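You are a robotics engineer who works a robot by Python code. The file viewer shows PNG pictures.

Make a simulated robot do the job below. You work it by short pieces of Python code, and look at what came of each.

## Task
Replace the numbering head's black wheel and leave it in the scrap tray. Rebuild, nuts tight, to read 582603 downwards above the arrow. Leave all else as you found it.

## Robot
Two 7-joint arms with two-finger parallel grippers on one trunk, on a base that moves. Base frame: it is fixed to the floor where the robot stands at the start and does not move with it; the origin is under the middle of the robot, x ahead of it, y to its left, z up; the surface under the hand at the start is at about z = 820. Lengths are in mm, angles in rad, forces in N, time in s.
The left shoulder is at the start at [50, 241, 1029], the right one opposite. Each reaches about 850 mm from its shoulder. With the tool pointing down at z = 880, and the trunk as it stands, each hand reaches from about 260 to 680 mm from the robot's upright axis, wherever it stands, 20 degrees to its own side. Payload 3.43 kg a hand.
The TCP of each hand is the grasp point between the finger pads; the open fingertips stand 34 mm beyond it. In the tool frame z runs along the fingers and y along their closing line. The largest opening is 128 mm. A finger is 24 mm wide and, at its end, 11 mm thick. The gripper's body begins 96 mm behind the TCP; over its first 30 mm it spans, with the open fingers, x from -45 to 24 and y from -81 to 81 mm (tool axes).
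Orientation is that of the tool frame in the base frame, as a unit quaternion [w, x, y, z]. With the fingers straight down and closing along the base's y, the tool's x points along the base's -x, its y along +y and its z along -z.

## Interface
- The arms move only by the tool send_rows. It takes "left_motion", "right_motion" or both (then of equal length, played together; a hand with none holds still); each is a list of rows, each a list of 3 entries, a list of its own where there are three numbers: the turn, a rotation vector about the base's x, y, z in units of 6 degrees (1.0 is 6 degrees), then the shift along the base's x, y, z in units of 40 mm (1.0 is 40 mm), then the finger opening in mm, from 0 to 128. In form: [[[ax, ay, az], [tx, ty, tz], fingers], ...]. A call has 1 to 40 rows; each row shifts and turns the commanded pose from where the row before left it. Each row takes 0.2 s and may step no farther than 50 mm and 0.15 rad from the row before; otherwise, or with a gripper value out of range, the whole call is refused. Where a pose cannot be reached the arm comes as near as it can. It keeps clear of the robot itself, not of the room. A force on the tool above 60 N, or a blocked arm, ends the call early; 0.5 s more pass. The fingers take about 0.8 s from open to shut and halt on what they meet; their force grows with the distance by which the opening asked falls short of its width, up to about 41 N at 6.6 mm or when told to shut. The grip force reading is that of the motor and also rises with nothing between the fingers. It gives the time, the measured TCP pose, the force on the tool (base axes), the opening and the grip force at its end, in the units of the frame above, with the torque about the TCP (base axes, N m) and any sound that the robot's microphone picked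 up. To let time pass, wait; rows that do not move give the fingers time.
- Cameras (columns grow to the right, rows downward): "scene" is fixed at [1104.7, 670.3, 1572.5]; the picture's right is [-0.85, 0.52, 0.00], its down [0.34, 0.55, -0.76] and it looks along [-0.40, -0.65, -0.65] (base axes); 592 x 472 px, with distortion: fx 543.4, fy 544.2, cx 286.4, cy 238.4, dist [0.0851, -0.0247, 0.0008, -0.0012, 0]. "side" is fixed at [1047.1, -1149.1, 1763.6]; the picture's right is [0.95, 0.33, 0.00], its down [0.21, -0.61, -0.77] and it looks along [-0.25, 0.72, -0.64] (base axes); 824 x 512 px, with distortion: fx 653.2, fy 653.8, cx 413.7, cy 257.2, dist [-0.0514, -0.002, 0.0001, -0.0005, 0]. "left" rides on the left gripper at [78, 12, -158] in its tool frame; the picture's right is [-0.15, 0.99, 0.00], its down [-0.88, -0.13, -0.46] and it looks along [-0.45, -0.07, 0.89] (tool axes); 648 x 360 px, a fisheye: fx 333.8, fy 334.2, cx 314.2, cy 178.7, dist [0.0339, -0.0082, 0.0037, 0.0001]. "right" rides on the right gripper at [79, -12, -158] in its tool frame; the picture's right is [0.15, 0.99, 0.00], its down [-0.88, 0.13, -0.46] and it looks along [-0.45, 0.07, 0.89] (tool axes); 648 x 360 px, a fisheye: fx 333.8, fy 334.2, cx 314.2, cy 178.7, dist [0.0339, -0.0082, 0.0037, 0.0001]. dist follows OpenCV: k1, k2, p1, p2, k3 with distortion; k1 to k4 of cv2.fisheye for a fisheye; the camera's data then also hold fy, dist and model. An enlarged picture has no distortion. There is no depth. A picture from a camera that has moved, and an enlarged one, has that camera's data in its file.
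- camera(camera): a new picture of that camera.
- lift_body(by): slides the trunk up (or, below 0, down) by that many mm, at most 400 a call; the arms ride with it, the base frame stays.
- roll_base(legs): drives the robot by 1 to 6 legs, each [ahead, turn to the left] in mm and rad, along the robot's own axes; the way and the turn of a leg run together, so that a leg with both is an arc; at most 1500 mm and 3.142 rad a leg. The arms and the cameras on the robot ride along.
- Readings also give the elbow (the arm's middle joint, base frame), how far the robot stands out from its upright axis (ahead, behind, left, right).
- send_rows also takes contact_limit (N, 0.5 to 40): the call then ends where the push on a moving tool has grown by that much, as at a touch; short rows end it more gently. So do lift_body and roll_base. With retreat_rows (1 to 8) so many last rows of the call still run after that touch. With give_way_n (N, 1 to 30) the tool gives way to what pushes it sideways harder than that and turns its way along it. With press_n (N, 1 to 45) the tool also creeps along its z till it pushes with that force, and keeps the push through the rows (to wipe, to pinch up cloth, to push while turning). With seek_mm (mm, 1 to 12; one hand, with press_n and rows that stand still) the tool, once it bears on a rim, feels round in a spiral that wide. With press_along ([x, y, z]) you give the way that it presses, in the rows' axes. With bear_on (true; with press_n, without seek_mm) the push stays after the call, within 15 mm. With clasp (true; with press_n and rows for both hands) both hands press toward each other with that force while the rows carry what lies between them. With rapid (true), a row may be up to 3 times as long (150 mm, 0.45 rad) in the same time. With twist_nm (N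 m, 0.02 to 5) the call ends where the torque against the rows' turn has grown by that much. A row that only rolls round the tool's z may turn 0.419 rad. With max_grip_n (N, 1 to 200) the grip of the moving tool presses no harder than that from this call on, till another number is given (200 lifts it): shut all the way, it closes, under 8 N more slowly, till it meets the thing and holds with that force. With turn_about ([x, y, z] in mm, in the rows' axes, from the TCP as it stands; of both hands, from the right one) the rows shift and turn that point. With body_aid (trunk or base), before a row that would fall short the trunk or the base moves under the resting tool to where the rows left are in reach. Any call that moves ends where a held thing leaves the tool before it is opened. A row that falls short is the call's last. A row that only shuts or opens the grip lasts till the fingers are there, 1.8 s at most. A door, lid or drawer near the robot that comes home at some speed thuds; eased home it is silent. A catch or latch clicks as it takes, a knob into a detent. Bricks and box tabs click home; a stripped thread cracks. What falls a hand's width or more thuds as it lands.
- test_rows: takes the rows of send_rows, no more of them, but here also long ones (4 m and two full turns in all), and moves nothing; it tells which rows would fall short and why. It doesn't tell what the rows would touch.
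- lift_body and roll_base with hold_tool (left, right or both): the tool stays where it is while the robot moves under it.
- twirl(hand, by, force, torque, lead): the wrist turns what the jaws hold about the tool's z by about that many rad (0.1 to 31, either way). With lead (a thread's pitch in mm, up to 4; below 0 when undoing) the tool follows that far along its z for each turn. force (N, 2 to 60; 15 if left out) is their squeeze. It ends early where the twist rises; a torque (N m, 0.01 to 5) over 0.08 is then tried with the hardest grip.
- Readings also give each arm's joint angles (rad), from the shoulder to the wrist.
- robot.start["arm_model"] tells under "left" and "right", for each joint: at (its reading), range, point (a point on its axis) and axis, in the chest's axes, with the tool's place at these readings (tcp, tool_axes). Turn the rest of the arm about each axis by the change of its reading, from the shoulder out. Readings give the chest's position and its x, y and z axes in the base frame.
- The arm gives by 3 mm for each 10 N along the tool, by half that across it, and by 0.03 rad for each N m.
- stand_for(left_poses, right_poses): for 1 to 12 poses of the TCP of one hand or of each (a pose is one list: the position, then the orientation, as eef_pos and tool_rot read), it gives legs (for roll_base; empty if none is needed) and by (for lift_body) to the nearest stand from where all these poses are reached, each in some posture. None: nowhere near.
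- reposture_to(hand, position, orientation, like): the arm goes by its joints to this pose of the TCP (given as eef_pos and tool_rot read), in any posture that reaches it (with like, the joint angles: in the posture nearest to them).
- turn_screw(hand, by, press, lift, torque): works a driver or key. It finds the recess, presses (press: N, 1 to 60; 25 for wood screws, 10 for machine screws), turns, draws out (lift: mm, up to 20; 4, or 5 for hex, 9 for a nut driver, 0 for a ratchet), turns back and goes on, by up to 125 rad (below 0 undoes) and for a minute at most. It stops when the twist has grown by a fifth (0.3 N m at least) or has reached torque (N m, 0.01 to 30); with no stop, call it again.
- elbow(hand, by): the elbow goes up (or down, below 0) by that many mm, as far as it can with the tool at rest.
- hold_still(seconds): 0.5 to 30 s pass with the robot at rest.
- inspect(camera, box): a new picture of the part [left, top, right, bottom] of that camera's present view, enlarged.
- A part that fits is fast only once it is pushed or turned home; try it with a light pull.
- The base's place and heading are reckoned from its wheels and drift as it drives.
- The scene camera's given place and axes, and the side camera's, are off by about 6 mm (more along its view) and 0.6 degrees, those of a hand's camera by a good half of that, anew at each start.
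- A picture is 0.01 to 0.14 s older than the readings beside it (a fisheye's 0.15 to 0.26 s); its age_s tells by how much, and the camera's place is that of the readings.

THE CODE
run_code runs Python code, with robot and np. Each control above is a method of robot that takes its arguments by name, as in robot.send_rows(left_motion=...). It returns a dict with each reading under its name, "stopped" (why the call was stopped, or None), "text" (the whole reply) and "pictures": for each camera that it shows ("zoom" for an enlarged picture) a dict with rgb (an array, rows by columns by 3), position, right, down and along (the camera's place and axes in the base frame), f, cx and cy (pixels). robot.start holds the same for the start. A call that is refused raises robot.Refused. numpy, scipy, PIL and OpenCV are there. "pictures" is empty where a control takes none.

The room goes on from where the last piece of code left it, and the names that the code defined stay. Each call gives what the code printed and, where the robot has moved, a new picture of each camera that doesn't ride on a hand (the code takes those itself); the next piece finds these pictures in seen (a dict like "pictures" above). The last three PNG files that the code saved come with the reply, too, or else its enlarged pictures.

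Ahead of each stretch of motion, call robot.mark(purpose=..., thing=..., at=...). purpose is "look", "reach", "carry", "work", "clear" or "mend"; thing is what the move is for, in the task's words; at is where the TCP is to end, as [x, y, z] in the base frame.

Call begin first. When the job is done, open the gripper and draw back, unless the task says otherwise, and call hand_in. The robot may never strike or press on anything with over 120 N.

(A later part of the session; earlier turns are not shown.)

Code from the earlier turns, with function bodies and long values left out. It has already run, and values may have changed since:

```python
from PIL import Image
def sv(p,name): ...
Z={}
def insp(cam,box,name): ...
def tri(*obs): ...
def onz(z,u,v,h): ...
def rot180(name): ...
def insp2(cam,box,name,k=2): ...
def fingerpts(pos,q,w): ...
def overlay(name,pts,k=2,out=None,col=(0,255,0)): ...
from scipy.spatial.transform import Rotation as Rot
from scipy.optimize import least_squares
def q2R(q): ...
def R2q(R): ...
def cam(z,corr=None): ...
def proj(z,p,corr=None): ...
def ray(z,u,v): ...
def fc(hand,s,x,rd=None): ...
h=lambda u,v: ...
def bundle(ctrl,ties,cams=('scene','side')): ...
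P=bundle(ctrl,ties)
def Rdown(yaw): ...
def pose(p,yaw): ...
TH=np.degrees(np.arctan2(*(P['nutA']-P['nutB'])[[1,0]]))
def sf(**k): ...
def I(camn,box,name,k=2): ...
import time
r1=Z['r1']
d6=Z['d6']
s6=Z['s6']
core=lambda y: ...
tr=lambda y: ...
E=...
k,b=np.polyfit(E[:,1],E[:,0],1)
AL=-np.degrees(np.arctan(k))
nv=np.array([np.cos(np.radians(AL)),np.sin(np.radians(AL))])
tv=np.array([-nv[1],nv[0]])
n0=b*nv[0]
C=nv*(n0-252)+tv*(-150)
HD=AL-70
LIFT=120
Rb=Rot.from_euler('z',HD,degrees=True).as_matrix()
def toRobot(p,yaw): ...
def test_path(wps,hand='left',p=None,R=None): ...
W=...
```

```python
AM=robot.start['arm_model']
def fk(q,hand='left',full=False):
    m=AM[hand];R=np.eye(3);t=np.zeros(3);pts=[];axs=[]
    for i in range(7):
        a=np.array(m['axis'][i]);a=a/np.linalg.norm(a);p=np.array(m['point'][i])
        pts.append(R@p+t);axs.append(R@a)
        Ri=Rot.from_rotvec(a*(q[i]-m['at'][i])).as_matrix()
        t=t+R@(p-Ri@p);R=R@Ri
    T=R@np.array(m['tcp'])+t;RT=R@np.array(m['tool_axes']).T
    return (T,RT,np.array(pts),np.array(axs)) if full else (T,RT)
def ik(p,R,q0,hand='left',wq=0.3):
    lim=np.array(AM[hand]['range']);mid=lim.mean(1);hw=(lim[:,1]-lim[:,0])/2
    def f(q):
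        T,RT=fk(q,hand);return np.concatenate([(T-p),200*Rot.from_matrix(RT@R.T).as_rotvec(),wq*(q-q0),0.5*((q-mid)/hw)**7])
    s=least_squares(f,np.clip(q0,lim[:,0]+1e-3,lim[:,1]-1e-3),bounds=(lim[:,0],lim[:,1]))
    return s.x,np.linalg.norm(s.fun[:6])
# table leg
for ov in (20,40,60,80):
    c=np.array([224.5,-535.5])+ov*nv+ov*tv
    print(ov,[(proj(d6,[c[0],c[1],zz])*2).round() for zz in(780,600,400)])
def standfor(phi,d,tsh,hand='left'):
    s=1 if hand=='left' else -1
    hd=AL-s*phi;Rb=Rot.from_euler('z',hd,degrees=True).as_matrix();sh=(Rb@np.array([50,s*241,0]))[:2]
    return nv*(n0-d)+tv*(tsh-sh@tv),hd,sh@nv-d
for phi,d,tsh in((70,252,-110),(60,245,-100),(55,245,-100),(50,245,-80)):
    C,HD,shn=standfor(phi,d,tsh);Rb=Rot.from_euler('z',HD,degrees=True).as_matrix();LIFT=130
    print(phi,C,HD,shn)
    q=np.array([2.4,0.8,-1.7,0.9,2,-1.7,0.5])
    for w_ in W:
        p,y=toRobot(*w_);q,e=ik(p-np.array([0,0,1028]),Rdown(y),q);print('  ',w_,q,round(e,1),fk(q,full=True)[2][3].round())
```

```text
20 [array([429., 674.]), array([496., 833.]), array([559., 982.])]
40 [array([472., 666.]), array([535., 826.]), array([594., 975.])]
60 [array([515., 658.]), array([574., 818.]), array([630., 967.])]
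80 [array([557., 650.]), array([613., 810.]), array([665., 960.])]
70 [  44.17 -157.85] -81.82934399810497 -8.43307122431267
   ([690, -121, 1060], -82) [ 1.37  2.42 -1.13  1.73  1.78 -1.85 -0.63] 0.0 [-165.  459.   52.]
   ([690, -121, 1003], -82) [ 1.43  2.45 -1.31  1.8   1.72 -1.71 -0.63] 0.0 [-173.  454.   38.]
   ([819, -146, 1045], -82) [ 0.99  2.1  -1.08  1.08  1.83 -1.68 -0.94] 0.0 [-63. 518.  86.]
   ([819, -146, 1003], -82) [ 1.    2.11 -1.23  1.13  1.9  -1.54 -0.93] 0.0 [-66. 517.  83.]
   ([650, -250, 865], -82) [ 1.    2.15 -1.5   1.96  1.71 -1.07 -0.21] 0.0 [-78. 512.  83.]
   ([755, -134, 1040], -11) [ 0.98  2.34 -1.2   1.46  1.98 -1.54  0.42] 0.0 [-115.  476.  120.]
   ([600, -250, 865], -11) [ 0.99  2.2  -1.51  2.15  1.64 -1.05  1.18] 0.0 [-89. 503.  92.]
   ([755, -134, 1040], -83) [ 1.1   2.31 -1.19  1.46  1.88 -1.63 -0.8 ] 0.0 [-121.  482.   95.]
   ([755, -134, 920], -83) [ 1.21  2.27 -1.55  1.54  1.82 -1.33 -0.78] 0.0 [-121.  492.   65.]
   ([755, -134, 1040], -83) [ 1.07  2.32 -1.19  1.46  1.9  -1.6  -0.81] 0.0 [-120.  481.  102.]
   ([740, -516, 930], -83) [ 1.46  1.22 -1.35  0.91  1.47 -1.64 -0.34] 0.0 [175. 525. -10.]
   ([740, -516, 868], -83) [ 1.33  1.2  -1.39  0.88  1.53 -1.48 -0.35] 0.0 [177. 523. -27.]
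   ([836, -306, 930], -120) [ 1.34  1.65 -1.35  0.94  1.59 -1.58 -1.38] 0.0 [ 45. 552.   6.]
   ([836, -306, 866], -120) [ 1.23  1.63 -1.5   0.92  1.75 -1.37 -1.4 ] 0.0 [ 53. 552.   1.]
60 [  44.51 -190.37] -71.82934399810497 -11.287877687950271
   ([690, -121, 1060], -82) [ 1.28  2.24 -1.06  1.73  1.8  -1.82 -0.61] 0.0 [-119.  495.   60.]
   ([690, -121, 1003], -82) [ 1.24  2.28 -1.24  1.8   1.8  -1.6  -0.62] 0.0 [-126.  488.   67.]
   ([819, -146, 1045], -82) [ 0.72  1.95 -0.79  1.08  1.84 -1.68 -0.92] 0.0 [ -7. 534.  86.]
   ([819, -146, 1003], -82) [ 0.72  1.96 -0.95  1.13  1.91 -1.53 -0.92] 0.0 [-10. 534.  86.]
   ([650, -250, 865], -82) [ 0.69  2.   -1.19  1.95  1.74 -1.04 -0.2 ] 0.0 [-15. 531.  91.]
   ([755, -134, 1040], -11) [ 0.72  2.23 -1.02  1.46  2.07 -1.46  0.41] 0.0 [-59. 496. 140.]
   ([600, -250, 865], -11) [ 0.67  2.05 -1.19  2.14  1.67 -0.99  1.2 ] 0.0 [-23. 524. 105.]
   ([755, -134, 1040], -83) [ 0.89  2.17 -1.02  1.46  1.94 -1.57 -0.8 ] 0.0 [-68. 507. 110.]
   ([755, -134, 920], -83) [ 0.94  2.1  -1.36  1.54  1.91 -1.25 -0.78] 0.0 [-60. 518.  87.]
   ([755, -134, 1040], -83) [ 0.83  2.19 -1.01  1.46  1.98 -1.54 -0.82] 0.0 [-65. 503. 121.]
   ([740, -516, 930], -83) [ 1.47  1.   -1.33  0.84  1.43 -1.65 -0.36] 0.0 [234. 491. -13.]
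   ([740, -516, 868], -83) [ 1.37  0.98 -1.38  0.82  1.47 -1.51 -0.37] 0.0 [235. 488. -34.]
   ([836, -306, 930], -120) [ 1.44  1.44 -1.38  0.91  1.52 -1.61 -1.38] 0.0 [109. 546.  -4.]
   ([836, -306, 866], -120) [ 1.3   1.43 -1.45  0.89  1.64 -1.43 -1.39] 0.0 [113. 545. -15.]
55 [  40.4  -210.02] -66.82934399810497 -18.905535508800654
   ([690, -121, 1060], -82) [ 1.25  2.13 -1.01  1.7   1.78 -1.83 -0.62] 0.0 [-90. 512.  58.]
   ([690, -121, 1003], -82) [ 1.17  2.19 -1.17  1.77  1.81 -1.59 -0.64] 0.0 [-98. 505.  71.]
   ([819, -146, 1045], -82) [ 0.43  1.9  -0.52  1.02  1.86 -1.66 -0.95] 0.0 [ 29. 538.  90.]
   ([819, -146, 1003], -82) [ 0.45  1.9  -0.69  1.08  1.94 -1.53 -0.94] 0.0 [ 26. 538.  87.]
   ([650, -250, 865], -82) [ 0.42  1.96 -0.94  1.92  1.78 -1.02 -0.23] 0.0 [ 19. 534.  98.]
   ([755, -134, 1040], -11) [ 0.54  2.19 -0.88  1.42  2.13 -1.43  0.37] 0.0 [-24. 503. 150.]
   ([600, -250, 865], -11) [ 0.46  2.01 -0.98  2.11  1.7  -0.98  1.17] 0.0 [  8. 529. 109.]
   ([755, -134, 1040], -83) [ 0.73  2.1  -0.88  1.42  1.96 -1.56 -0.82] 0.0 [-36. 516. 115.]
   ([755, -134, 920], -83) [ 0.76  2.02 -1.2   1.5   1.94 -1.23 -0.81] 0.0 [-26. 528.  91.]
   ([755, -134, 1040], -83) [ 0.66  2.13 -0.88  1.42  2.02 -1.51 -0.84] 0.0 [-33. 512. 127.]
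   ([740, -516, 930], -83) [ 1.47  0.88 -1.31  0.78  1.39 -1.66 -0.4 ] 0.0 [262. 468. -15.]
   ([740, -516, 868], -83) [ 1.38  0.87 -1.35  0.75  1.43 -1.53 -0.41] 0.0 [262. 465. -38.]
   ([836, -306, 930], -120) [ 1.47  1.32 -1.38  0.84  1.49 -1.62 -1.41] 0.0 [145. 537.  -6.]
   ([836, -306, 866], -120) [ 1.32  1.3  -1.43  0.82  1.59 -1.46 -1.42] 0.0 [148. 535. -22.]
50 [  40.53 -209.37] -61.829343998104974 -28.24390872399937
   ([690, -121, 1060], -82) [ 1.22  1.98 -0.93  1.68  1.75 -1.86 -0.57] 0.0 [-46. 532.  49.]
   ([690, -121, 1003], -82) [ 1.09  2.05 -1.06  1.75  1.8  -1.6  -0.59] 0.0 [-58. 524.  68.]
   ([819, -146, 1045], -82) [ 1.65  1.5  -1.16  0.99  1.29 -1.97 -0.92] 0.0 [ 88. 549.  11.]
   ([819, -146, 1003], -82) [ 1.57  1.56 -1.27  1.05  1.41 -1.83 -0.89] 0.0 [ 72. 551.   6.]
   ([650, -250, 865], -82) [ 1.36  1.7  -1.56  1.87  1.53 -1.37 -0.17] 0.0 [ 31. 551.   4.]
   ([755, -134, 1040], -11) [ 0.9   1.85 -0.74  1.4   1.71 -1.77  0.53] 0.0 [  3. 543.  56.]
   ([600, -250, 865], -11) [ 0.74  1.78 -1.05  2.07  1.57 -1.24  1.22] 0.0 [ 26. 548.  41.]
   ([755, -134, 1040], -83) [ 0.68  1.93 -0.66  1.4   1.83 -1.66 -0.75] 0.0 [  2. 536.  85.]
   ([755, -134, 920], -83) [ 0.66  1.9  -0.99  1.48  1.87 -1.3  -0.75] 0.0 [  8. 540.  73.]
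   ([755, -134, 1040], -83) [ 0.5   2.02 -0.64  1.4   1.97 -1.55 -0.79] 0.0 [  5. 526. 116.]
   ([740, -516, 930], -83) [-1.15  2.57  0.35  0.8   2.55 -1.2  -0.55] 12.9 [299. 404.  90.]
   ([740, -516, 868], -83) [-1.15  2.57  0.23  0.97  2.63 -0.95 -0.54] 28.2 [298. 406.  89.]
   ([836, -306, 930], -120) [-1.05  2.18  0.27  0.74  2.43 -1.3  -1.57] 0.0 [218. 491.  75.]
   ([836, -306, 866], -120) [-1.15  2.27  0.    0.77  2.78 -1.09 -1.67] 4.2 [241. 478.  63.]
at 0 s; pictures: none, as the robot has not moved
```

```python
def Wr(yw,yn):
    return [([690,-121,1080],yn),([690,-121,1003],yn),([690,-121,1045],yn),([620,-230,865],yn),([819,-146,1045],yn),([819,-146,1003],yn),([700,-250,865],yn),([755,-134,1040],-11),([600,-300,865],-11),([755,-134,1040],yw),([755,-134,920],yw),([755,-134,1040],yw),([737,-503,930],79),([737,-503,868],79),([836,-306,930],yw),([836,-306,866],yw)]
for ahead,turn,LIFT in((85,48,120),(85,48,160),(85,55,120)):
    C=np.array([ahead,0.]);HD=turn;Rb=Rot.from_euler('z',HD,degrees=True).as_matrix()
    for yw in(61.2,97.2):
        print(ahead,turn,LIFT,yw);test_path([toRobot(*w_) for w_ in Wr(yw,48)],hand='right')
C=np.array([85,0.]);HD=48;LIFT=120;Rb=Rot.from_euler('z',HD,degrees=True).as_matrix()
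q=np.array(robot.start['right_joint angles'])
for w_ in Wr(61.2,48):
    p,y=toRobot(*w_);q,e=ik(p-np.array([0,0,1028]),Rdown(y),q,'right');print('  ',w_,q,round(e,1),fk(q,'right',full=True)[2][3].round())
```

```text
85 48 120 61.2
right hand would fall short: row 1, 2, 3, 4, 5 (row 1: joint 1, 6 at its end (1 is at the shoulder); short by 76.0 mm and 0.0 rad; another posture of the arm reaches the last pose; with body_aid the robot looks for a place from which the rows are in reach)
85 48 120 97.2
right hand would fall short: row 1, 2, 3, 4, 5 (row 1: joint 1, 6 at its end (1 is at the shoulder); short by 76.0 mm and 0.0 rad; another posture of the arm reaches the last pose; with body_aid the robot looks for a place from which the rows are in reach)
85 48 160 61.2
right hand would fall short: row 1, 2, 3, 4 (row 1: joint 1, 6 at its end (1 is at the shoulder); short by 61.0 mm and 0.0 rad; another posture of the arm reaches the last pose; with body_aid the robot looks for a place from which the rows are in reach)
85 48 160 97.2
right hand would fall short: row 1, 2, 3, 4 (row 1: joint 1, 6 at its end (1 is at the shoulder); short by 61.0 mm and 0.0 rad; another posture of the arm reaches the last pose; with body_aid the robot looks for a place from which the rows are in reach)
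85 55 120 61.2
right hand would fall short: row 1, 2, 3, 4, 5, 6, 7, 8, 9, 10, 11, 12, 13, 14, 15, 16 (row 1: joint 1, 6 at its end (1 is at the shoulder); short by 185.0 mm and 0.052 rad; another posture of the arm reaches the last pose; with body_aid the robot looks for a place from which the rows are in reach)
85 55 120 97.2
right hand would fall short: row 1, 2, 3, 4, 5, 6, 7, 8, 9, 10, 11, 12, 13, 14, 15, 16 (row 1: joint 1, 6 at its end (1 is at the shoulder); short by 185.0 mm and 0.052 rad; another posture of the arm reaches the last pose; with body_aid the robot looks for a place from which the rows are in reach)
   ([690, -121, 1080], 48) [ 0.48  1.89 -0.21  1.73  1.91 -1.8   0.09] 0.0 [  24. -537.   92.]
   ([690, -121, 1003], 48) [ 0.5   1.95 -0.5   1.83  1.9  -1.51  0.07] 0.0 [  14. -532.  102.]
   ([690, -121, 1045], 48) [ 0.4   2.04 -0.37  1.78  2.01 -1.55  0.03] 0.0 [  14. -521.  131.]
   ([620, -230, 865], 48) [ 0.57  2.22 -1.25  2.08  1.85 -0.85 -0.14] 0.0 [ -36. -500.  148.]
   ([819, -146, 1045], 48) [-0.3   2.17 -0.15  1.12  2.31 -1.44 -0.46] 0.0 [ 120. -498.  159.]
   ([819, -146, 1003], 48) [-0.31  2.07 -0.1   1.18  2.19 -1.39 -0.4 ] 0.0 [ 115. -514.  134.]
   ([700, -250, 865], 48) [ 0.16  2.15 -1.02  1.74  2.22 -0.79 -0.47] 0.0 [  36. -509.  156.]
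   ([755, -134, 1040], -11) [-0.03  2.28 -0.39  1.49  2.34 -1.3   0.71] 0.0 [  75. -482.  194.]
   ([600, -300, 865], -11) [ 0.42  2.36 -1.41  2.04  2.13 -0.63  0.5 ] 0.0 [ -30. -475.  189.]
   ([755, -134, 1040], 61.2) [ 0.02  2.19 -0.32  1.49  2.22 -1.37 -0.48] 0.0 [  66. -498.  175.]
   ([755, -134, 920], 61.2) [-0.07  2.01 -0.38  1.58  2.05 -1.15 -0.39] 0.0 [  78. -525.  123.]
   ([755, -134, 1040], 61.2) [ 0.06  2.11 -0.27  1.49  2.13 -1.44 -0.44] 0.0 [  60. -509.  157.]
   ([737, -503, 930], 79) [ 0.79  1.96 -1.47  0.77  2.23 -1.35 -1.78] 0.0 [ -18. -536.   71.]
   ([737, -503, 868], 79) [ 0.98  1.88 -1.71  0.76  2.23 -1.25 -1.79] 0.0 [ -14. -543.   39.]
   ([836, -306, 930], 61.2) [ 1.33  1.6  -1.27  0.88  1.54 -1.62 -0.94] 0.0 [  62. -552.    3.]
   ([836, -306, 866], 61.2) [ 1.2   1.58 -1.4   0.87  1.71 -1.42 -0.95] 0.0 [  66. -551.   -3.]
at 0 s; pictures: scene, side
```

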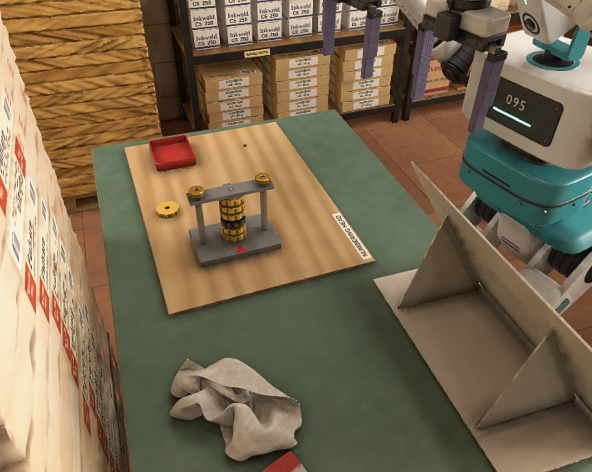

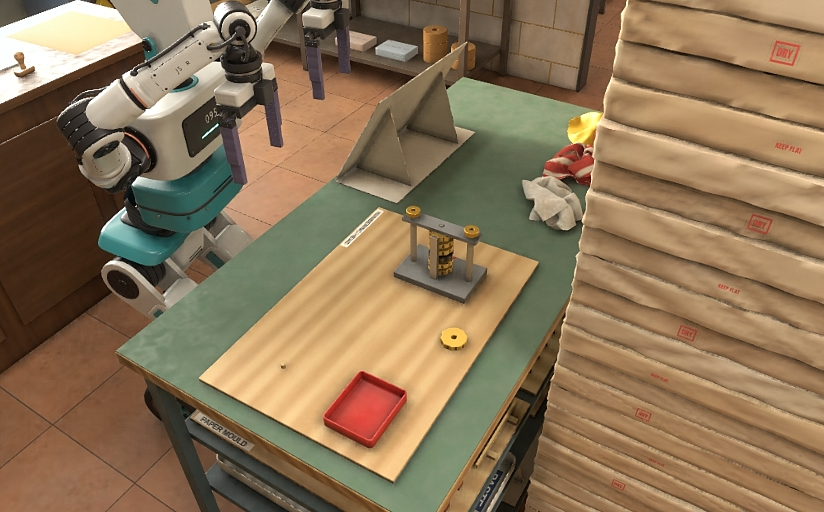

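```python
def Wr(yw,yn):
    return [([690,-121,1050],yn),([690,-121,1003],yn),([690,-121,1035],yn),([640,-230,865],yn),([819,-146,1035],yn),([819,-146,1003],yn),([700,-250,865],yn),([755,-134,1025],-11),([640,-300,865],-11),([755,-134,1025],yw),([755,-134,920],yw),([755,-134,1025],yw),([737,-503,930],79),([737,-503,868],79),([836,-306,930],yw),([836,-306,866],yw)]
for ahead,turn,LIFT in((85,48,200),(85,48,170),(90,40,170),(90,40,200),(95,35,170),(85,55,200)):
    C=np.array([ahead,0.]);HD=turn;Rb=Rot.from_euler('z',HD,degrees=True).as_matrix()
    for pre in([],[([720,20,1080],turn)]):
        print(ahead,turn,LIFT,pre);test_path([toRobot(*w_) for w_ in pre+Wr(61.2,turn)],hand='right')
```

```text
85 48 200 []
every row is in reach
85 48 200 [([720, 20, 1080], 48)]
every row is in reach
85 48 170 []
every row is in reach
85 48 170 [([720, 20, 1080], 48)]
every row is in reach
90 40 170 []
every row is in reach
90 40 170 [([720, 20, 1080], 40)]
every row is in reach
90 40 200 []
every row is in reach
90 40 200 [([720, 20, 1080], 40)]
every row is in reach
95 35 170 []
every row is in reach
95 35 170 [([720, 20, 1080], 35)]
every row is in reach
85 55 200 []
right hand would fall short: row 1, 2, 3, 4, 5, 6, 7 (row 1: joint 1, 6 at its end (1 is at the shoulder); short by 185.0 mm and 0.0 rad; another posture of the arm reaches the last pose; with body_aid the robot looks for a place from which the rows are in reach)
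85 55 200 [([720, 20, 1080], 55)]
every row is in reach
at 0 s; pictures: scene, side
```

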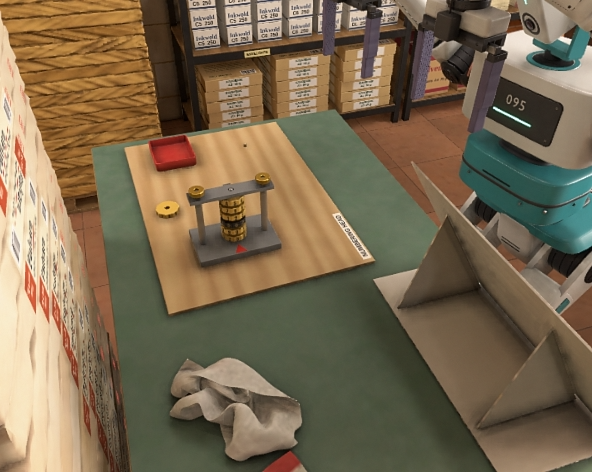

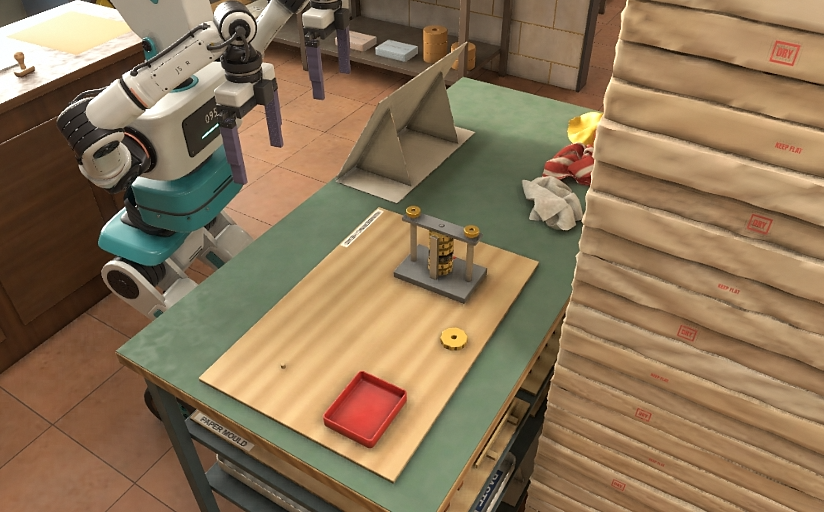

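```python
robot.mark(purpose="reach",thing="numbering head's near nut",at=[690,-121,1003])
r=robot.lift_body(by=170);print(r['text']);LAST=r
r2=I('right',[150,0,648,200],'r2')
I('side',[60,60,330,480],'d7',1.5)
```

```text
t: 2.6
left_eef_pos: [434.6, 71.5, 1332.9]
left_tool_rot: [0.0, 0.0, 1.0, 0.001]
left_force: [-0.5, -0.2, 0.0]
left_torque: [0.03, -0.02, -0.03]
left_grip_width: 128.1
left_finger_force: 0.0
left_joint angles: [2.426, 0.155, -1.758, 0.958, 2.314, -2.007, 0.894]
left_elbow: [256.7, 269.6, 1429.2]
right_eef_pos: [419.8, -233.5, 1305.9]
right_tool_rot: [0.001, 0.001, 1.0, 0.001]
right_force: [0.3, 0.0, -0.2]
right_torque: [-0.01, 0.02, 0.0]
right_grip_width: 127.9
right_finger_force: 0.1
right_joint angles: [2.484, 0.621, -1.841, 1.333, 2.238, -2.007, 0.764]
right_elbow: [216.0, -405.0, 1406.3]
trunk travel left (down, up): [-370.0, 31.0]
robot x, y, heading: [1.5, -0.8, -0.001]
stands out: [483.0, 280.0, 338.0, 476.0]
chest position: [-0.4, 0.5, 1199.4]
chest axes: [[1.0, 0.0, -0.0002], [0.0, 1.0, 0.0001], [0.0002, -0.0001, 1.0]]
at 3 s; pictures: scene, side, r2.png, d7.png
```

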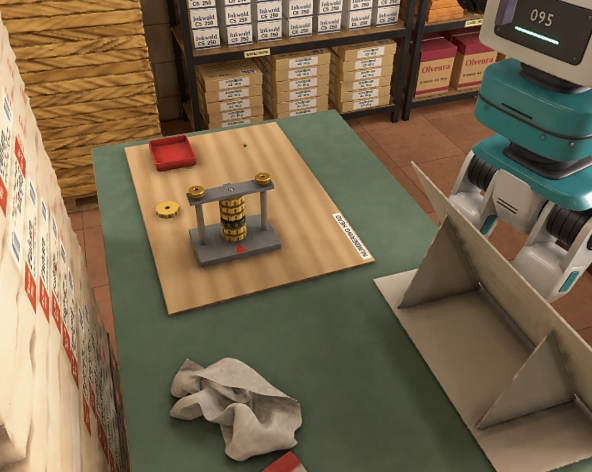

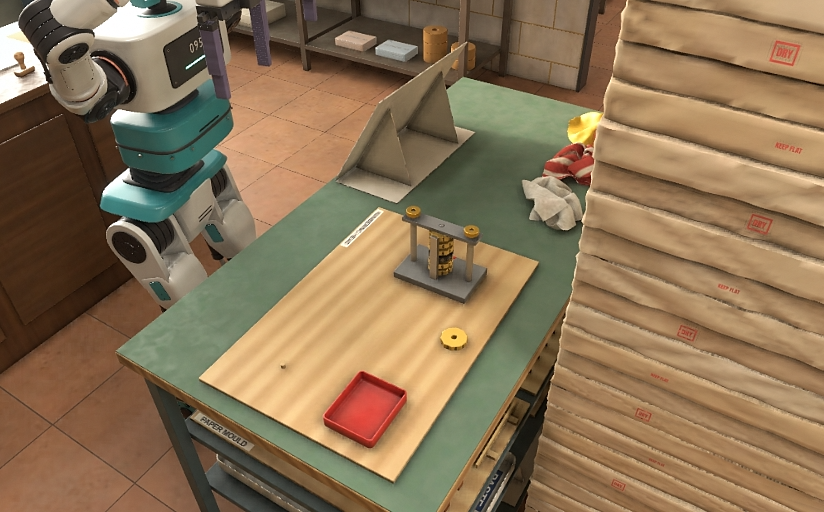

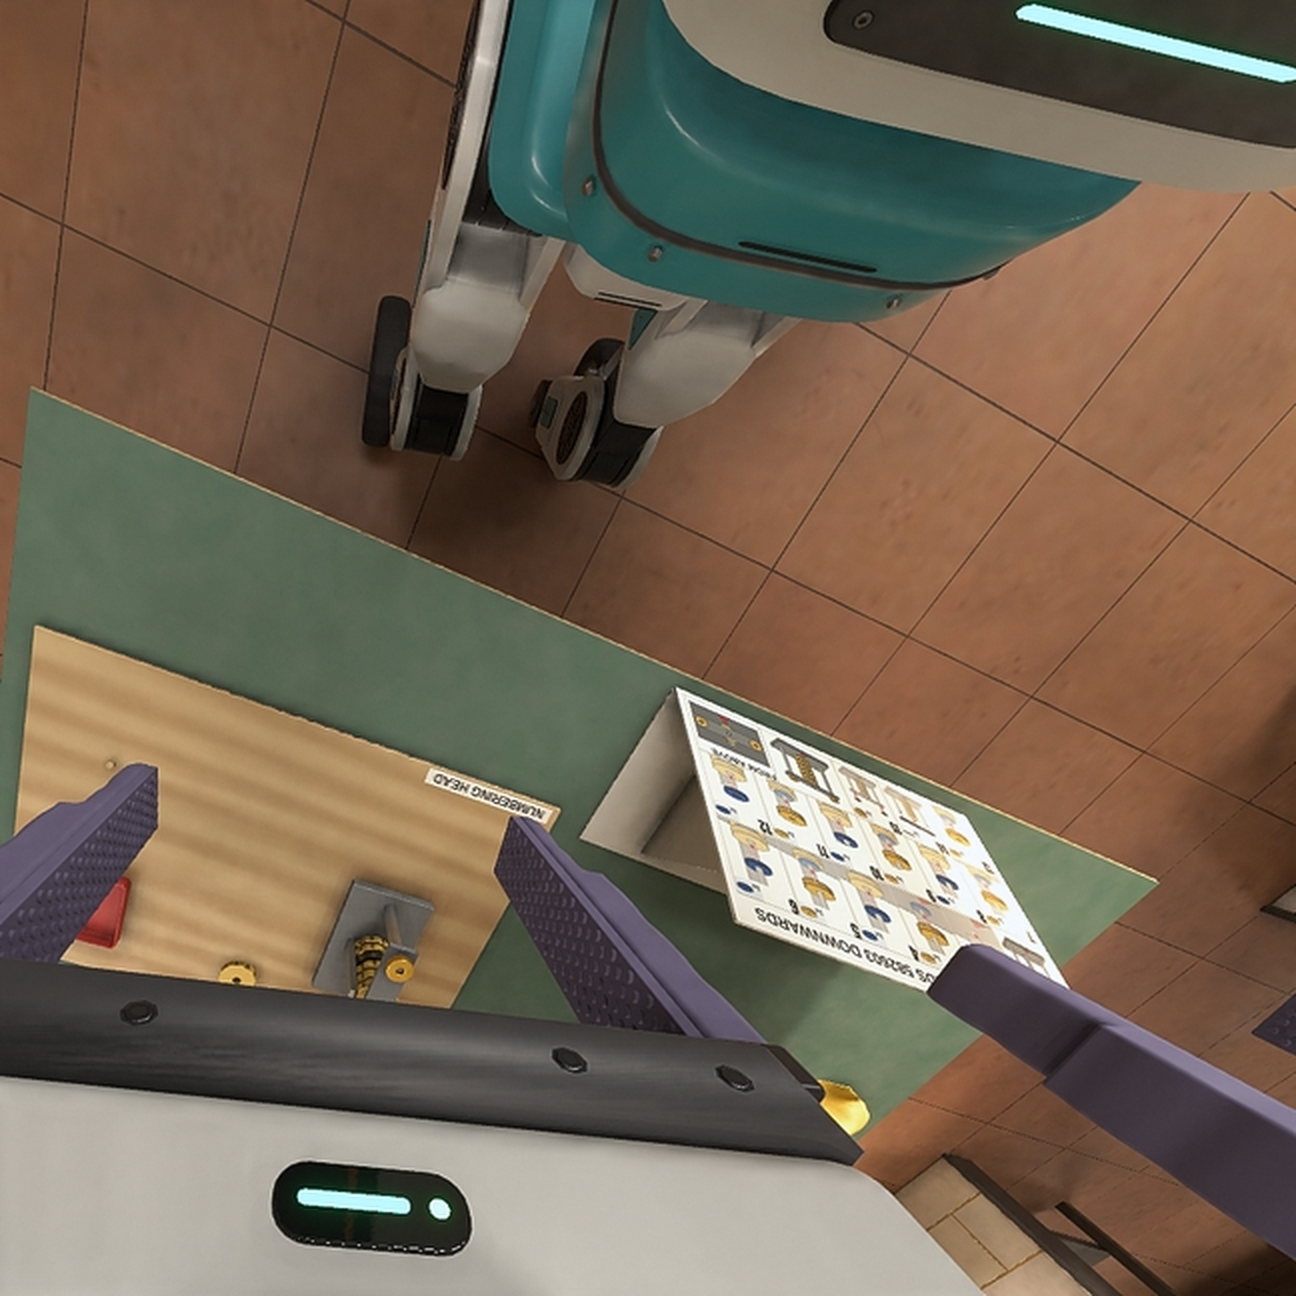

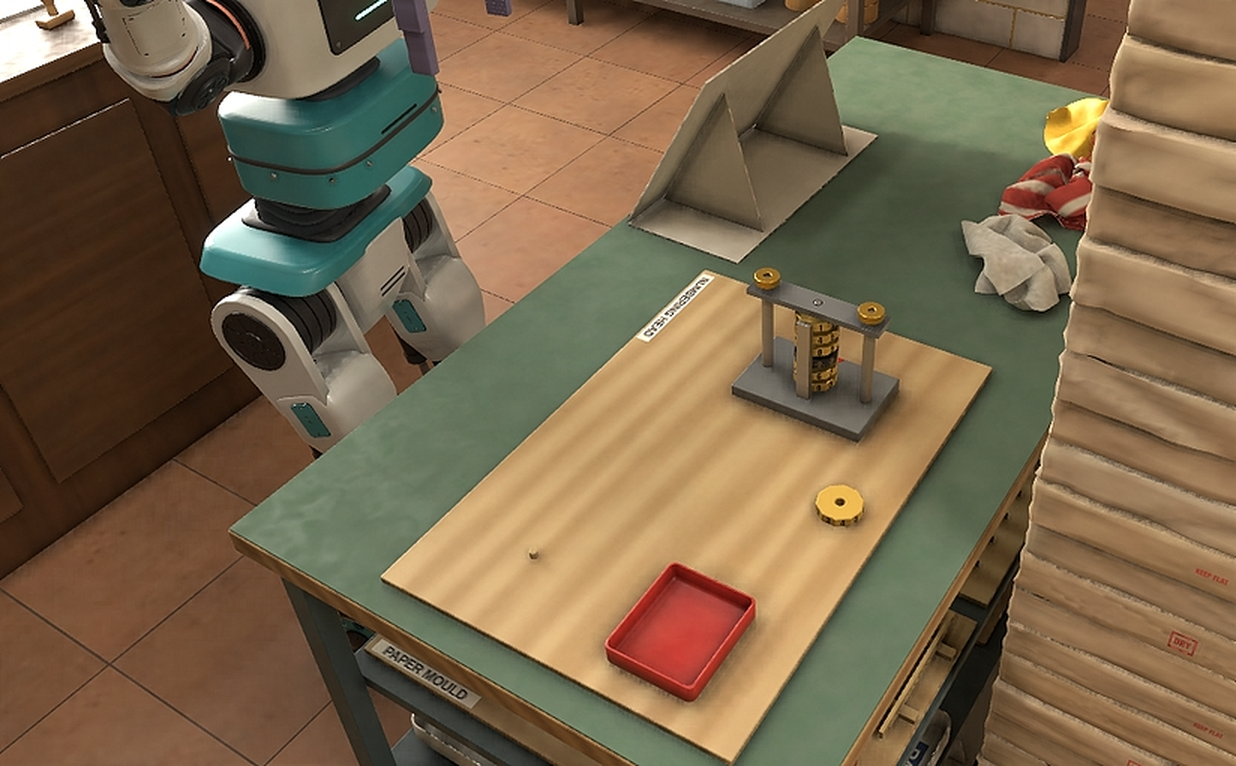

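```python
pts={'knee':onz(r2,*h(396,449),400),'knee450':onz(r2,*h(396,449),450),'wheel':onz(r2,*h(364,440),105),'hipcover':onz(r2,*h(503,210),830),'hipmotor':onz(r2,*h(440,200),750),'waist':onz(r2,*h(600,262),980)}
for n,p in pts.items():
    print(n,p,[round(n0-((np.array([91.5,0])+(Rot.from_euler('z',a,degrees=True).apply(p))[:2])@nv)) for a in(0,10,20,30,40,45)])
```

```text
knee [ 135.55 -173.18  400.  ] [70, 48, 32, 22, 18, 19]
knee450 [ 145.21 -176.52  450.  ] [60, 38, 22, 12, 10, 11]
wheel [  73.64 -217.51  105.  ] [121, 89, 61, 38, 22, 16]
hipcover [  57.49 -148.34  830.  ] [151, 130, 111, 96, 86, 82]
hipmotor [  23.75 -192.86  750.  ] [175, 144, 116, 92, 72, 64]
waist [ 137.72 -105.35  980.  ] [82, 71, 65, 65, 70, 75]
at 3 s; pictures: none, as the robot has not moved
```

```python
robot.mark(purpose="reach",thing="numbering head's near nut",at=[690,-121,1003])
r=robot.roll_base(legs=[[84,0],[0,0.70]]);print(r['text']);LAST=r
r3=I('right',[150,0,648,200],'r3',1.5)
```

```text
t: 5.9
left_eef_pos: [365.1, 340.3, 1333.9]
left_tool_rot: [0.0, -0.35, 0.937, 0.0]
left_force: [-1.0, 0.8, 0.3]
left_torque: [0.01, 0.01, 0.03]
left_grip_width: 128.1
left_finger_force: 0.0
left_joint angles: [2.424, 0.152, -1.756, 0.949, 2.313, -2.011, 0.89]
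left_elbow: [99.8, 371.3, 1426.5]
right_eef_pos: [551.7, 97.1, 1306.9]
right_tool_rot: [0.0, -0.349, 0.937, -0.001]
right_force: [0.9, -0.6, 0.7]
right_torque: [-0.01, -0.01, 0.04]
right_grip_width: 127.9
right_finger_force: 0.0
right_joint angles: [2.485, 0.62, -1.84, 1.332, 2.238, -2.011, 0.764]
right_elbow: [513.0, -168.5, 1402.8]
trunk travel left (down, up): [-370.0, 31.0]
robot x, y, heading: [84.9, -2.9, 0.713]
stands out: [483.0, 280.0, 338.0, 475.0]
chest position: [83.3, 0.4, 1198.2]
chest axes: [[0.7556, 0.6551, -0.0001], [-0.6551, 0.7556, -0.0003], [-0.0001, 0.0003, 1.0]]
at 6 s; pictures: scene, side, r3.png
```

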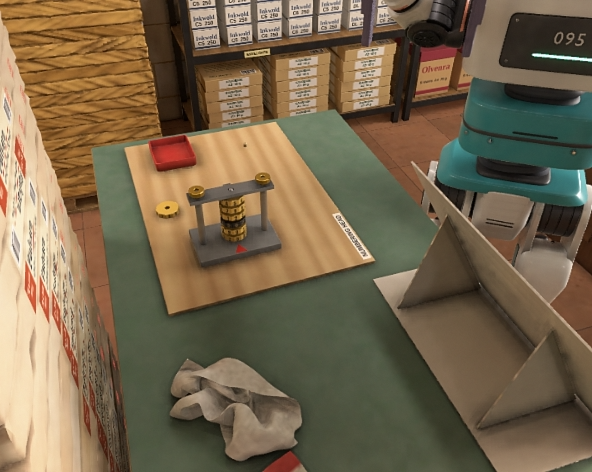

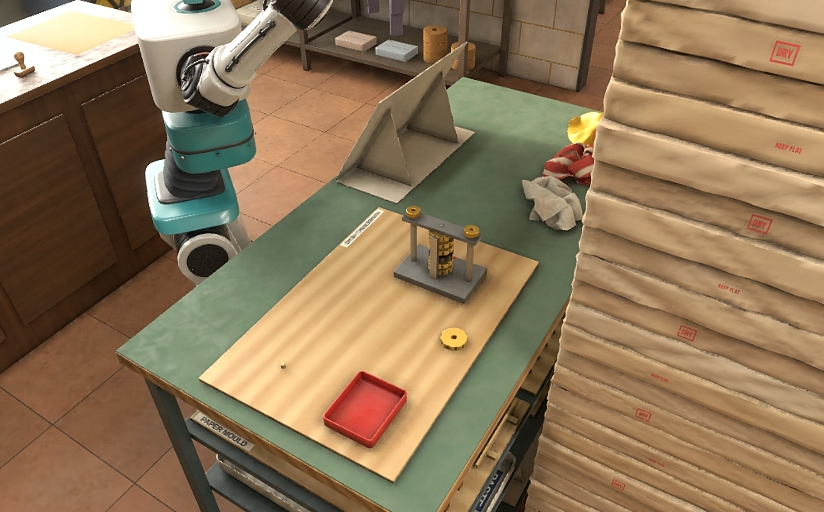

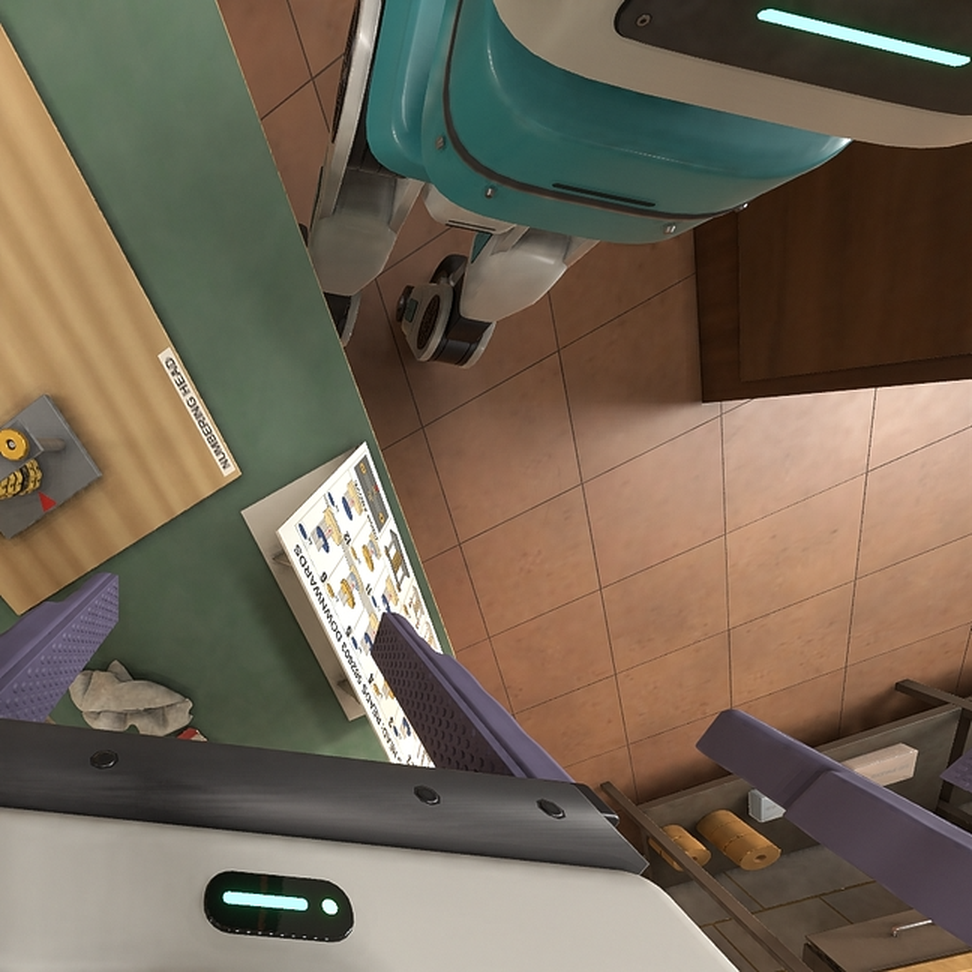

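```python
from scipy.spatial.transform import Slerp
CMD={'p':np.array(LAST['right_eef_pos'],float),'R':q2R(LAST['right_tool_rot']),'g':128.}
def yawof(R): return float(np.degrees(np.arctan2(-R[0,1],R[1,1])))
def tilt(R): return np.degrees(Rot.from_matrix(R@Rdown(yawof(R)).T).as_rotvec()[:2])
def show(r):
    R=q2R(r['right_tool_rot'])
    print('t',r['t'],'stop',r['stopped'],'pos',np.array(r['right_eef_pos']),'d',np.array(r['right_eef_pos'])-CMD['p'],'yaw %.1f'%yawof(R),'tilt',tilt(R),'F',r['right_force'],'T',r['right_torque'],'w',r['right_grip_width'],'gf',r['right_finger_force'],'q',np.array(r['right_joint angles']))
    extra=[l for l in r['text'].split('\n') if not l.startswith(('t:','left_','right_eef','right_tool','right_force:','right_torque','right_grip','right_finger','right_joint','right_elbow','trunk travel','robot x','stands out','chest'))]
    if extra: print('   ',' | '.join(extra))
def plan(wps,g=None,v=40,blend=25,acc=14,gfrac=(0,1),wmax=0.13):
    """wps: list of (pos,yaw or None). Rounded polyline, eased ends. v, acc in mm per row."""
    Ps=[CMD['p']]+[np.array(w[0],float) for w in wps];Rs=[CMD['R']]
    for w in wps: Rs.append(Rs[-1] if w[1] is None else (w[1] if isinstance(w[1],np.ndarray) else Rdown(w[1])))
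    rv=[np.zeros(3)]
    for a,b in zip(Rs,Rs[1:]): rv.append(rv[-1]+Rot.from_matrix(b@a.T).as_rotvec())
    K=v/wmax;X=[np.concatenate([p,K*r_]) for p,r_ in zip(Ps,rv)]
    def ln(d): return max(np.linalg.norm(d[:3]),np.linalg.norm(d[3:]))
    pts=[X[0]]
    for i in range(1,len(X)-1):
        a,b=X[i-1]-X[i],X[i+1]-X[i];bl=blend[i-1] if isinstance(blend,(list,tuple)) else blend
        A=X[i]+a*min(bl/max(ln(a),1e-6),.5 if i>1 else .9);B=X[i]+b*min(bl/max(ln(b),1e-6),.5 if i<len(X)-2 else .9)
        for t in np.linspace(0,1,12): pts.append((1-t)**2*A+2*t*(1-t)*X[i]+t*t*B)
    pts.append(X[-1]);pts=np.array(pts);s=np.concatenate([[0],np.cumsum([ln(d)+1e-9 for d in np.diff(pts,axis=0)])]);Ln=s[-1]
    n=1
    while True:
        st=np.minimum(v,acc*np.minimum(np.arange(1,n+1),np.arange(n,0,-1)-0.4))
        if st.sum()>=Ln: break
        n+=1
    ss=np.cumsum(st)*Ln/st.sum();Y=np.stack([np.interp(ss,s,pts[:,j]) for j in range(6)],1)
    rows=[];p=CMD['p'];R=CMD['R'];prev=np.zeros(3);g=CMD['g'] if g is None else g
    for i,y in enumerate(Y):
        R2=Rs[-1] if i==n-1 else Rot.from_rotvec(y[3:]/K-prev).as_matrix()@R;prev=y[3:]/K
        gi=g if ss[i]/Ln>=gfrac[0] else CMD['g']
        rows.append([[float(a) for a in np.degrees(Rot.from_matrix(R2@R.T).as_rotvec())/6],[float(a) for a in (y[:3]-p)/40],float(gi)]);p=y[:3];R=R2
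    return rows,Ps[-1],Rs[-1],g
LOG=[]
def go(wps,g=None,v=40,blend=25,acc=14,gfrac=(0,1),still=0,check=True,wmax=0.13,**kw):
    global LAST
    rows,p,R,g=plan(wps,g,v,blend,acc,gfrac,wmax)
    rows+=[[[0,0,0],[0,0,0],float(g)]]*still
    assert len(rows)<=40,len(rows)
    if check:
        t=robot.test_rows(right_motion=rows)['text']
        if 'every row' not in t: raise RuntimeError(t)
    r=robot.send_rows(right_motion=rows,**kw);LAST=r
    if r['stopped']:
        CMD.update(p=np.array(r['right_eef_pos'],float),R=R,g=g)
    else: CMD.update(p=p,R=R,g=g)
    LOG.append((dict(CMD),{k:r[k] for k in r if k.startswith('right')}))
    show(r);return r
def grip(g,n=1,**kw):
    global LAST
    r=robot.send_rows(right_motion=[[[0,0,0],[0,0,0],float(g)]]*n,**kw);LAST=r;CMD['g']=g;show(r);return r
robot.mark(purpose="reach",thing="numbering head's near nut",at=[690,-121,1003])
r=go([([680,-95,1140],41),([690,-121,1050],41)],g=48,blend=70)
print(r['pictures'].keys())
def boxat(camn,p,half):
    z={'scene':robot.start['pictures']['scene'],'side':robot.start['pictures']['side']}[camn];z=dict(z);z['cam']=camn
    u,v=proj(z,p);return [u-half,v-half,u+half,v+half]
I('scene',boxat('scene',[690,-121,1005],39),'a1');I('side',boxat('side',[690,-121,1005],42),'a2');I('right',[214,60,414,260],'a3')
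RD={'a':LAST}
```

```text
t 8.7 stop None pos [ 687.7 -120.1 1048.2] d [-2.3  0.9 -1.8] yaw 41.0 tilt [0.11 0.04] F [0.6, -0.7, -1.0] T [-0.02, 0.0, 0.01] w 48.2 gf 0.0 q [ 2.34  1.48 -2.12  1.76  1.68 -1.77  0.28]
    right joints allow a turn about the tool's z of: [2.618, -3.142]
dict_keys([])
at 9 s; pictures: scene, side, a1.png, a2.png, a3.png
```

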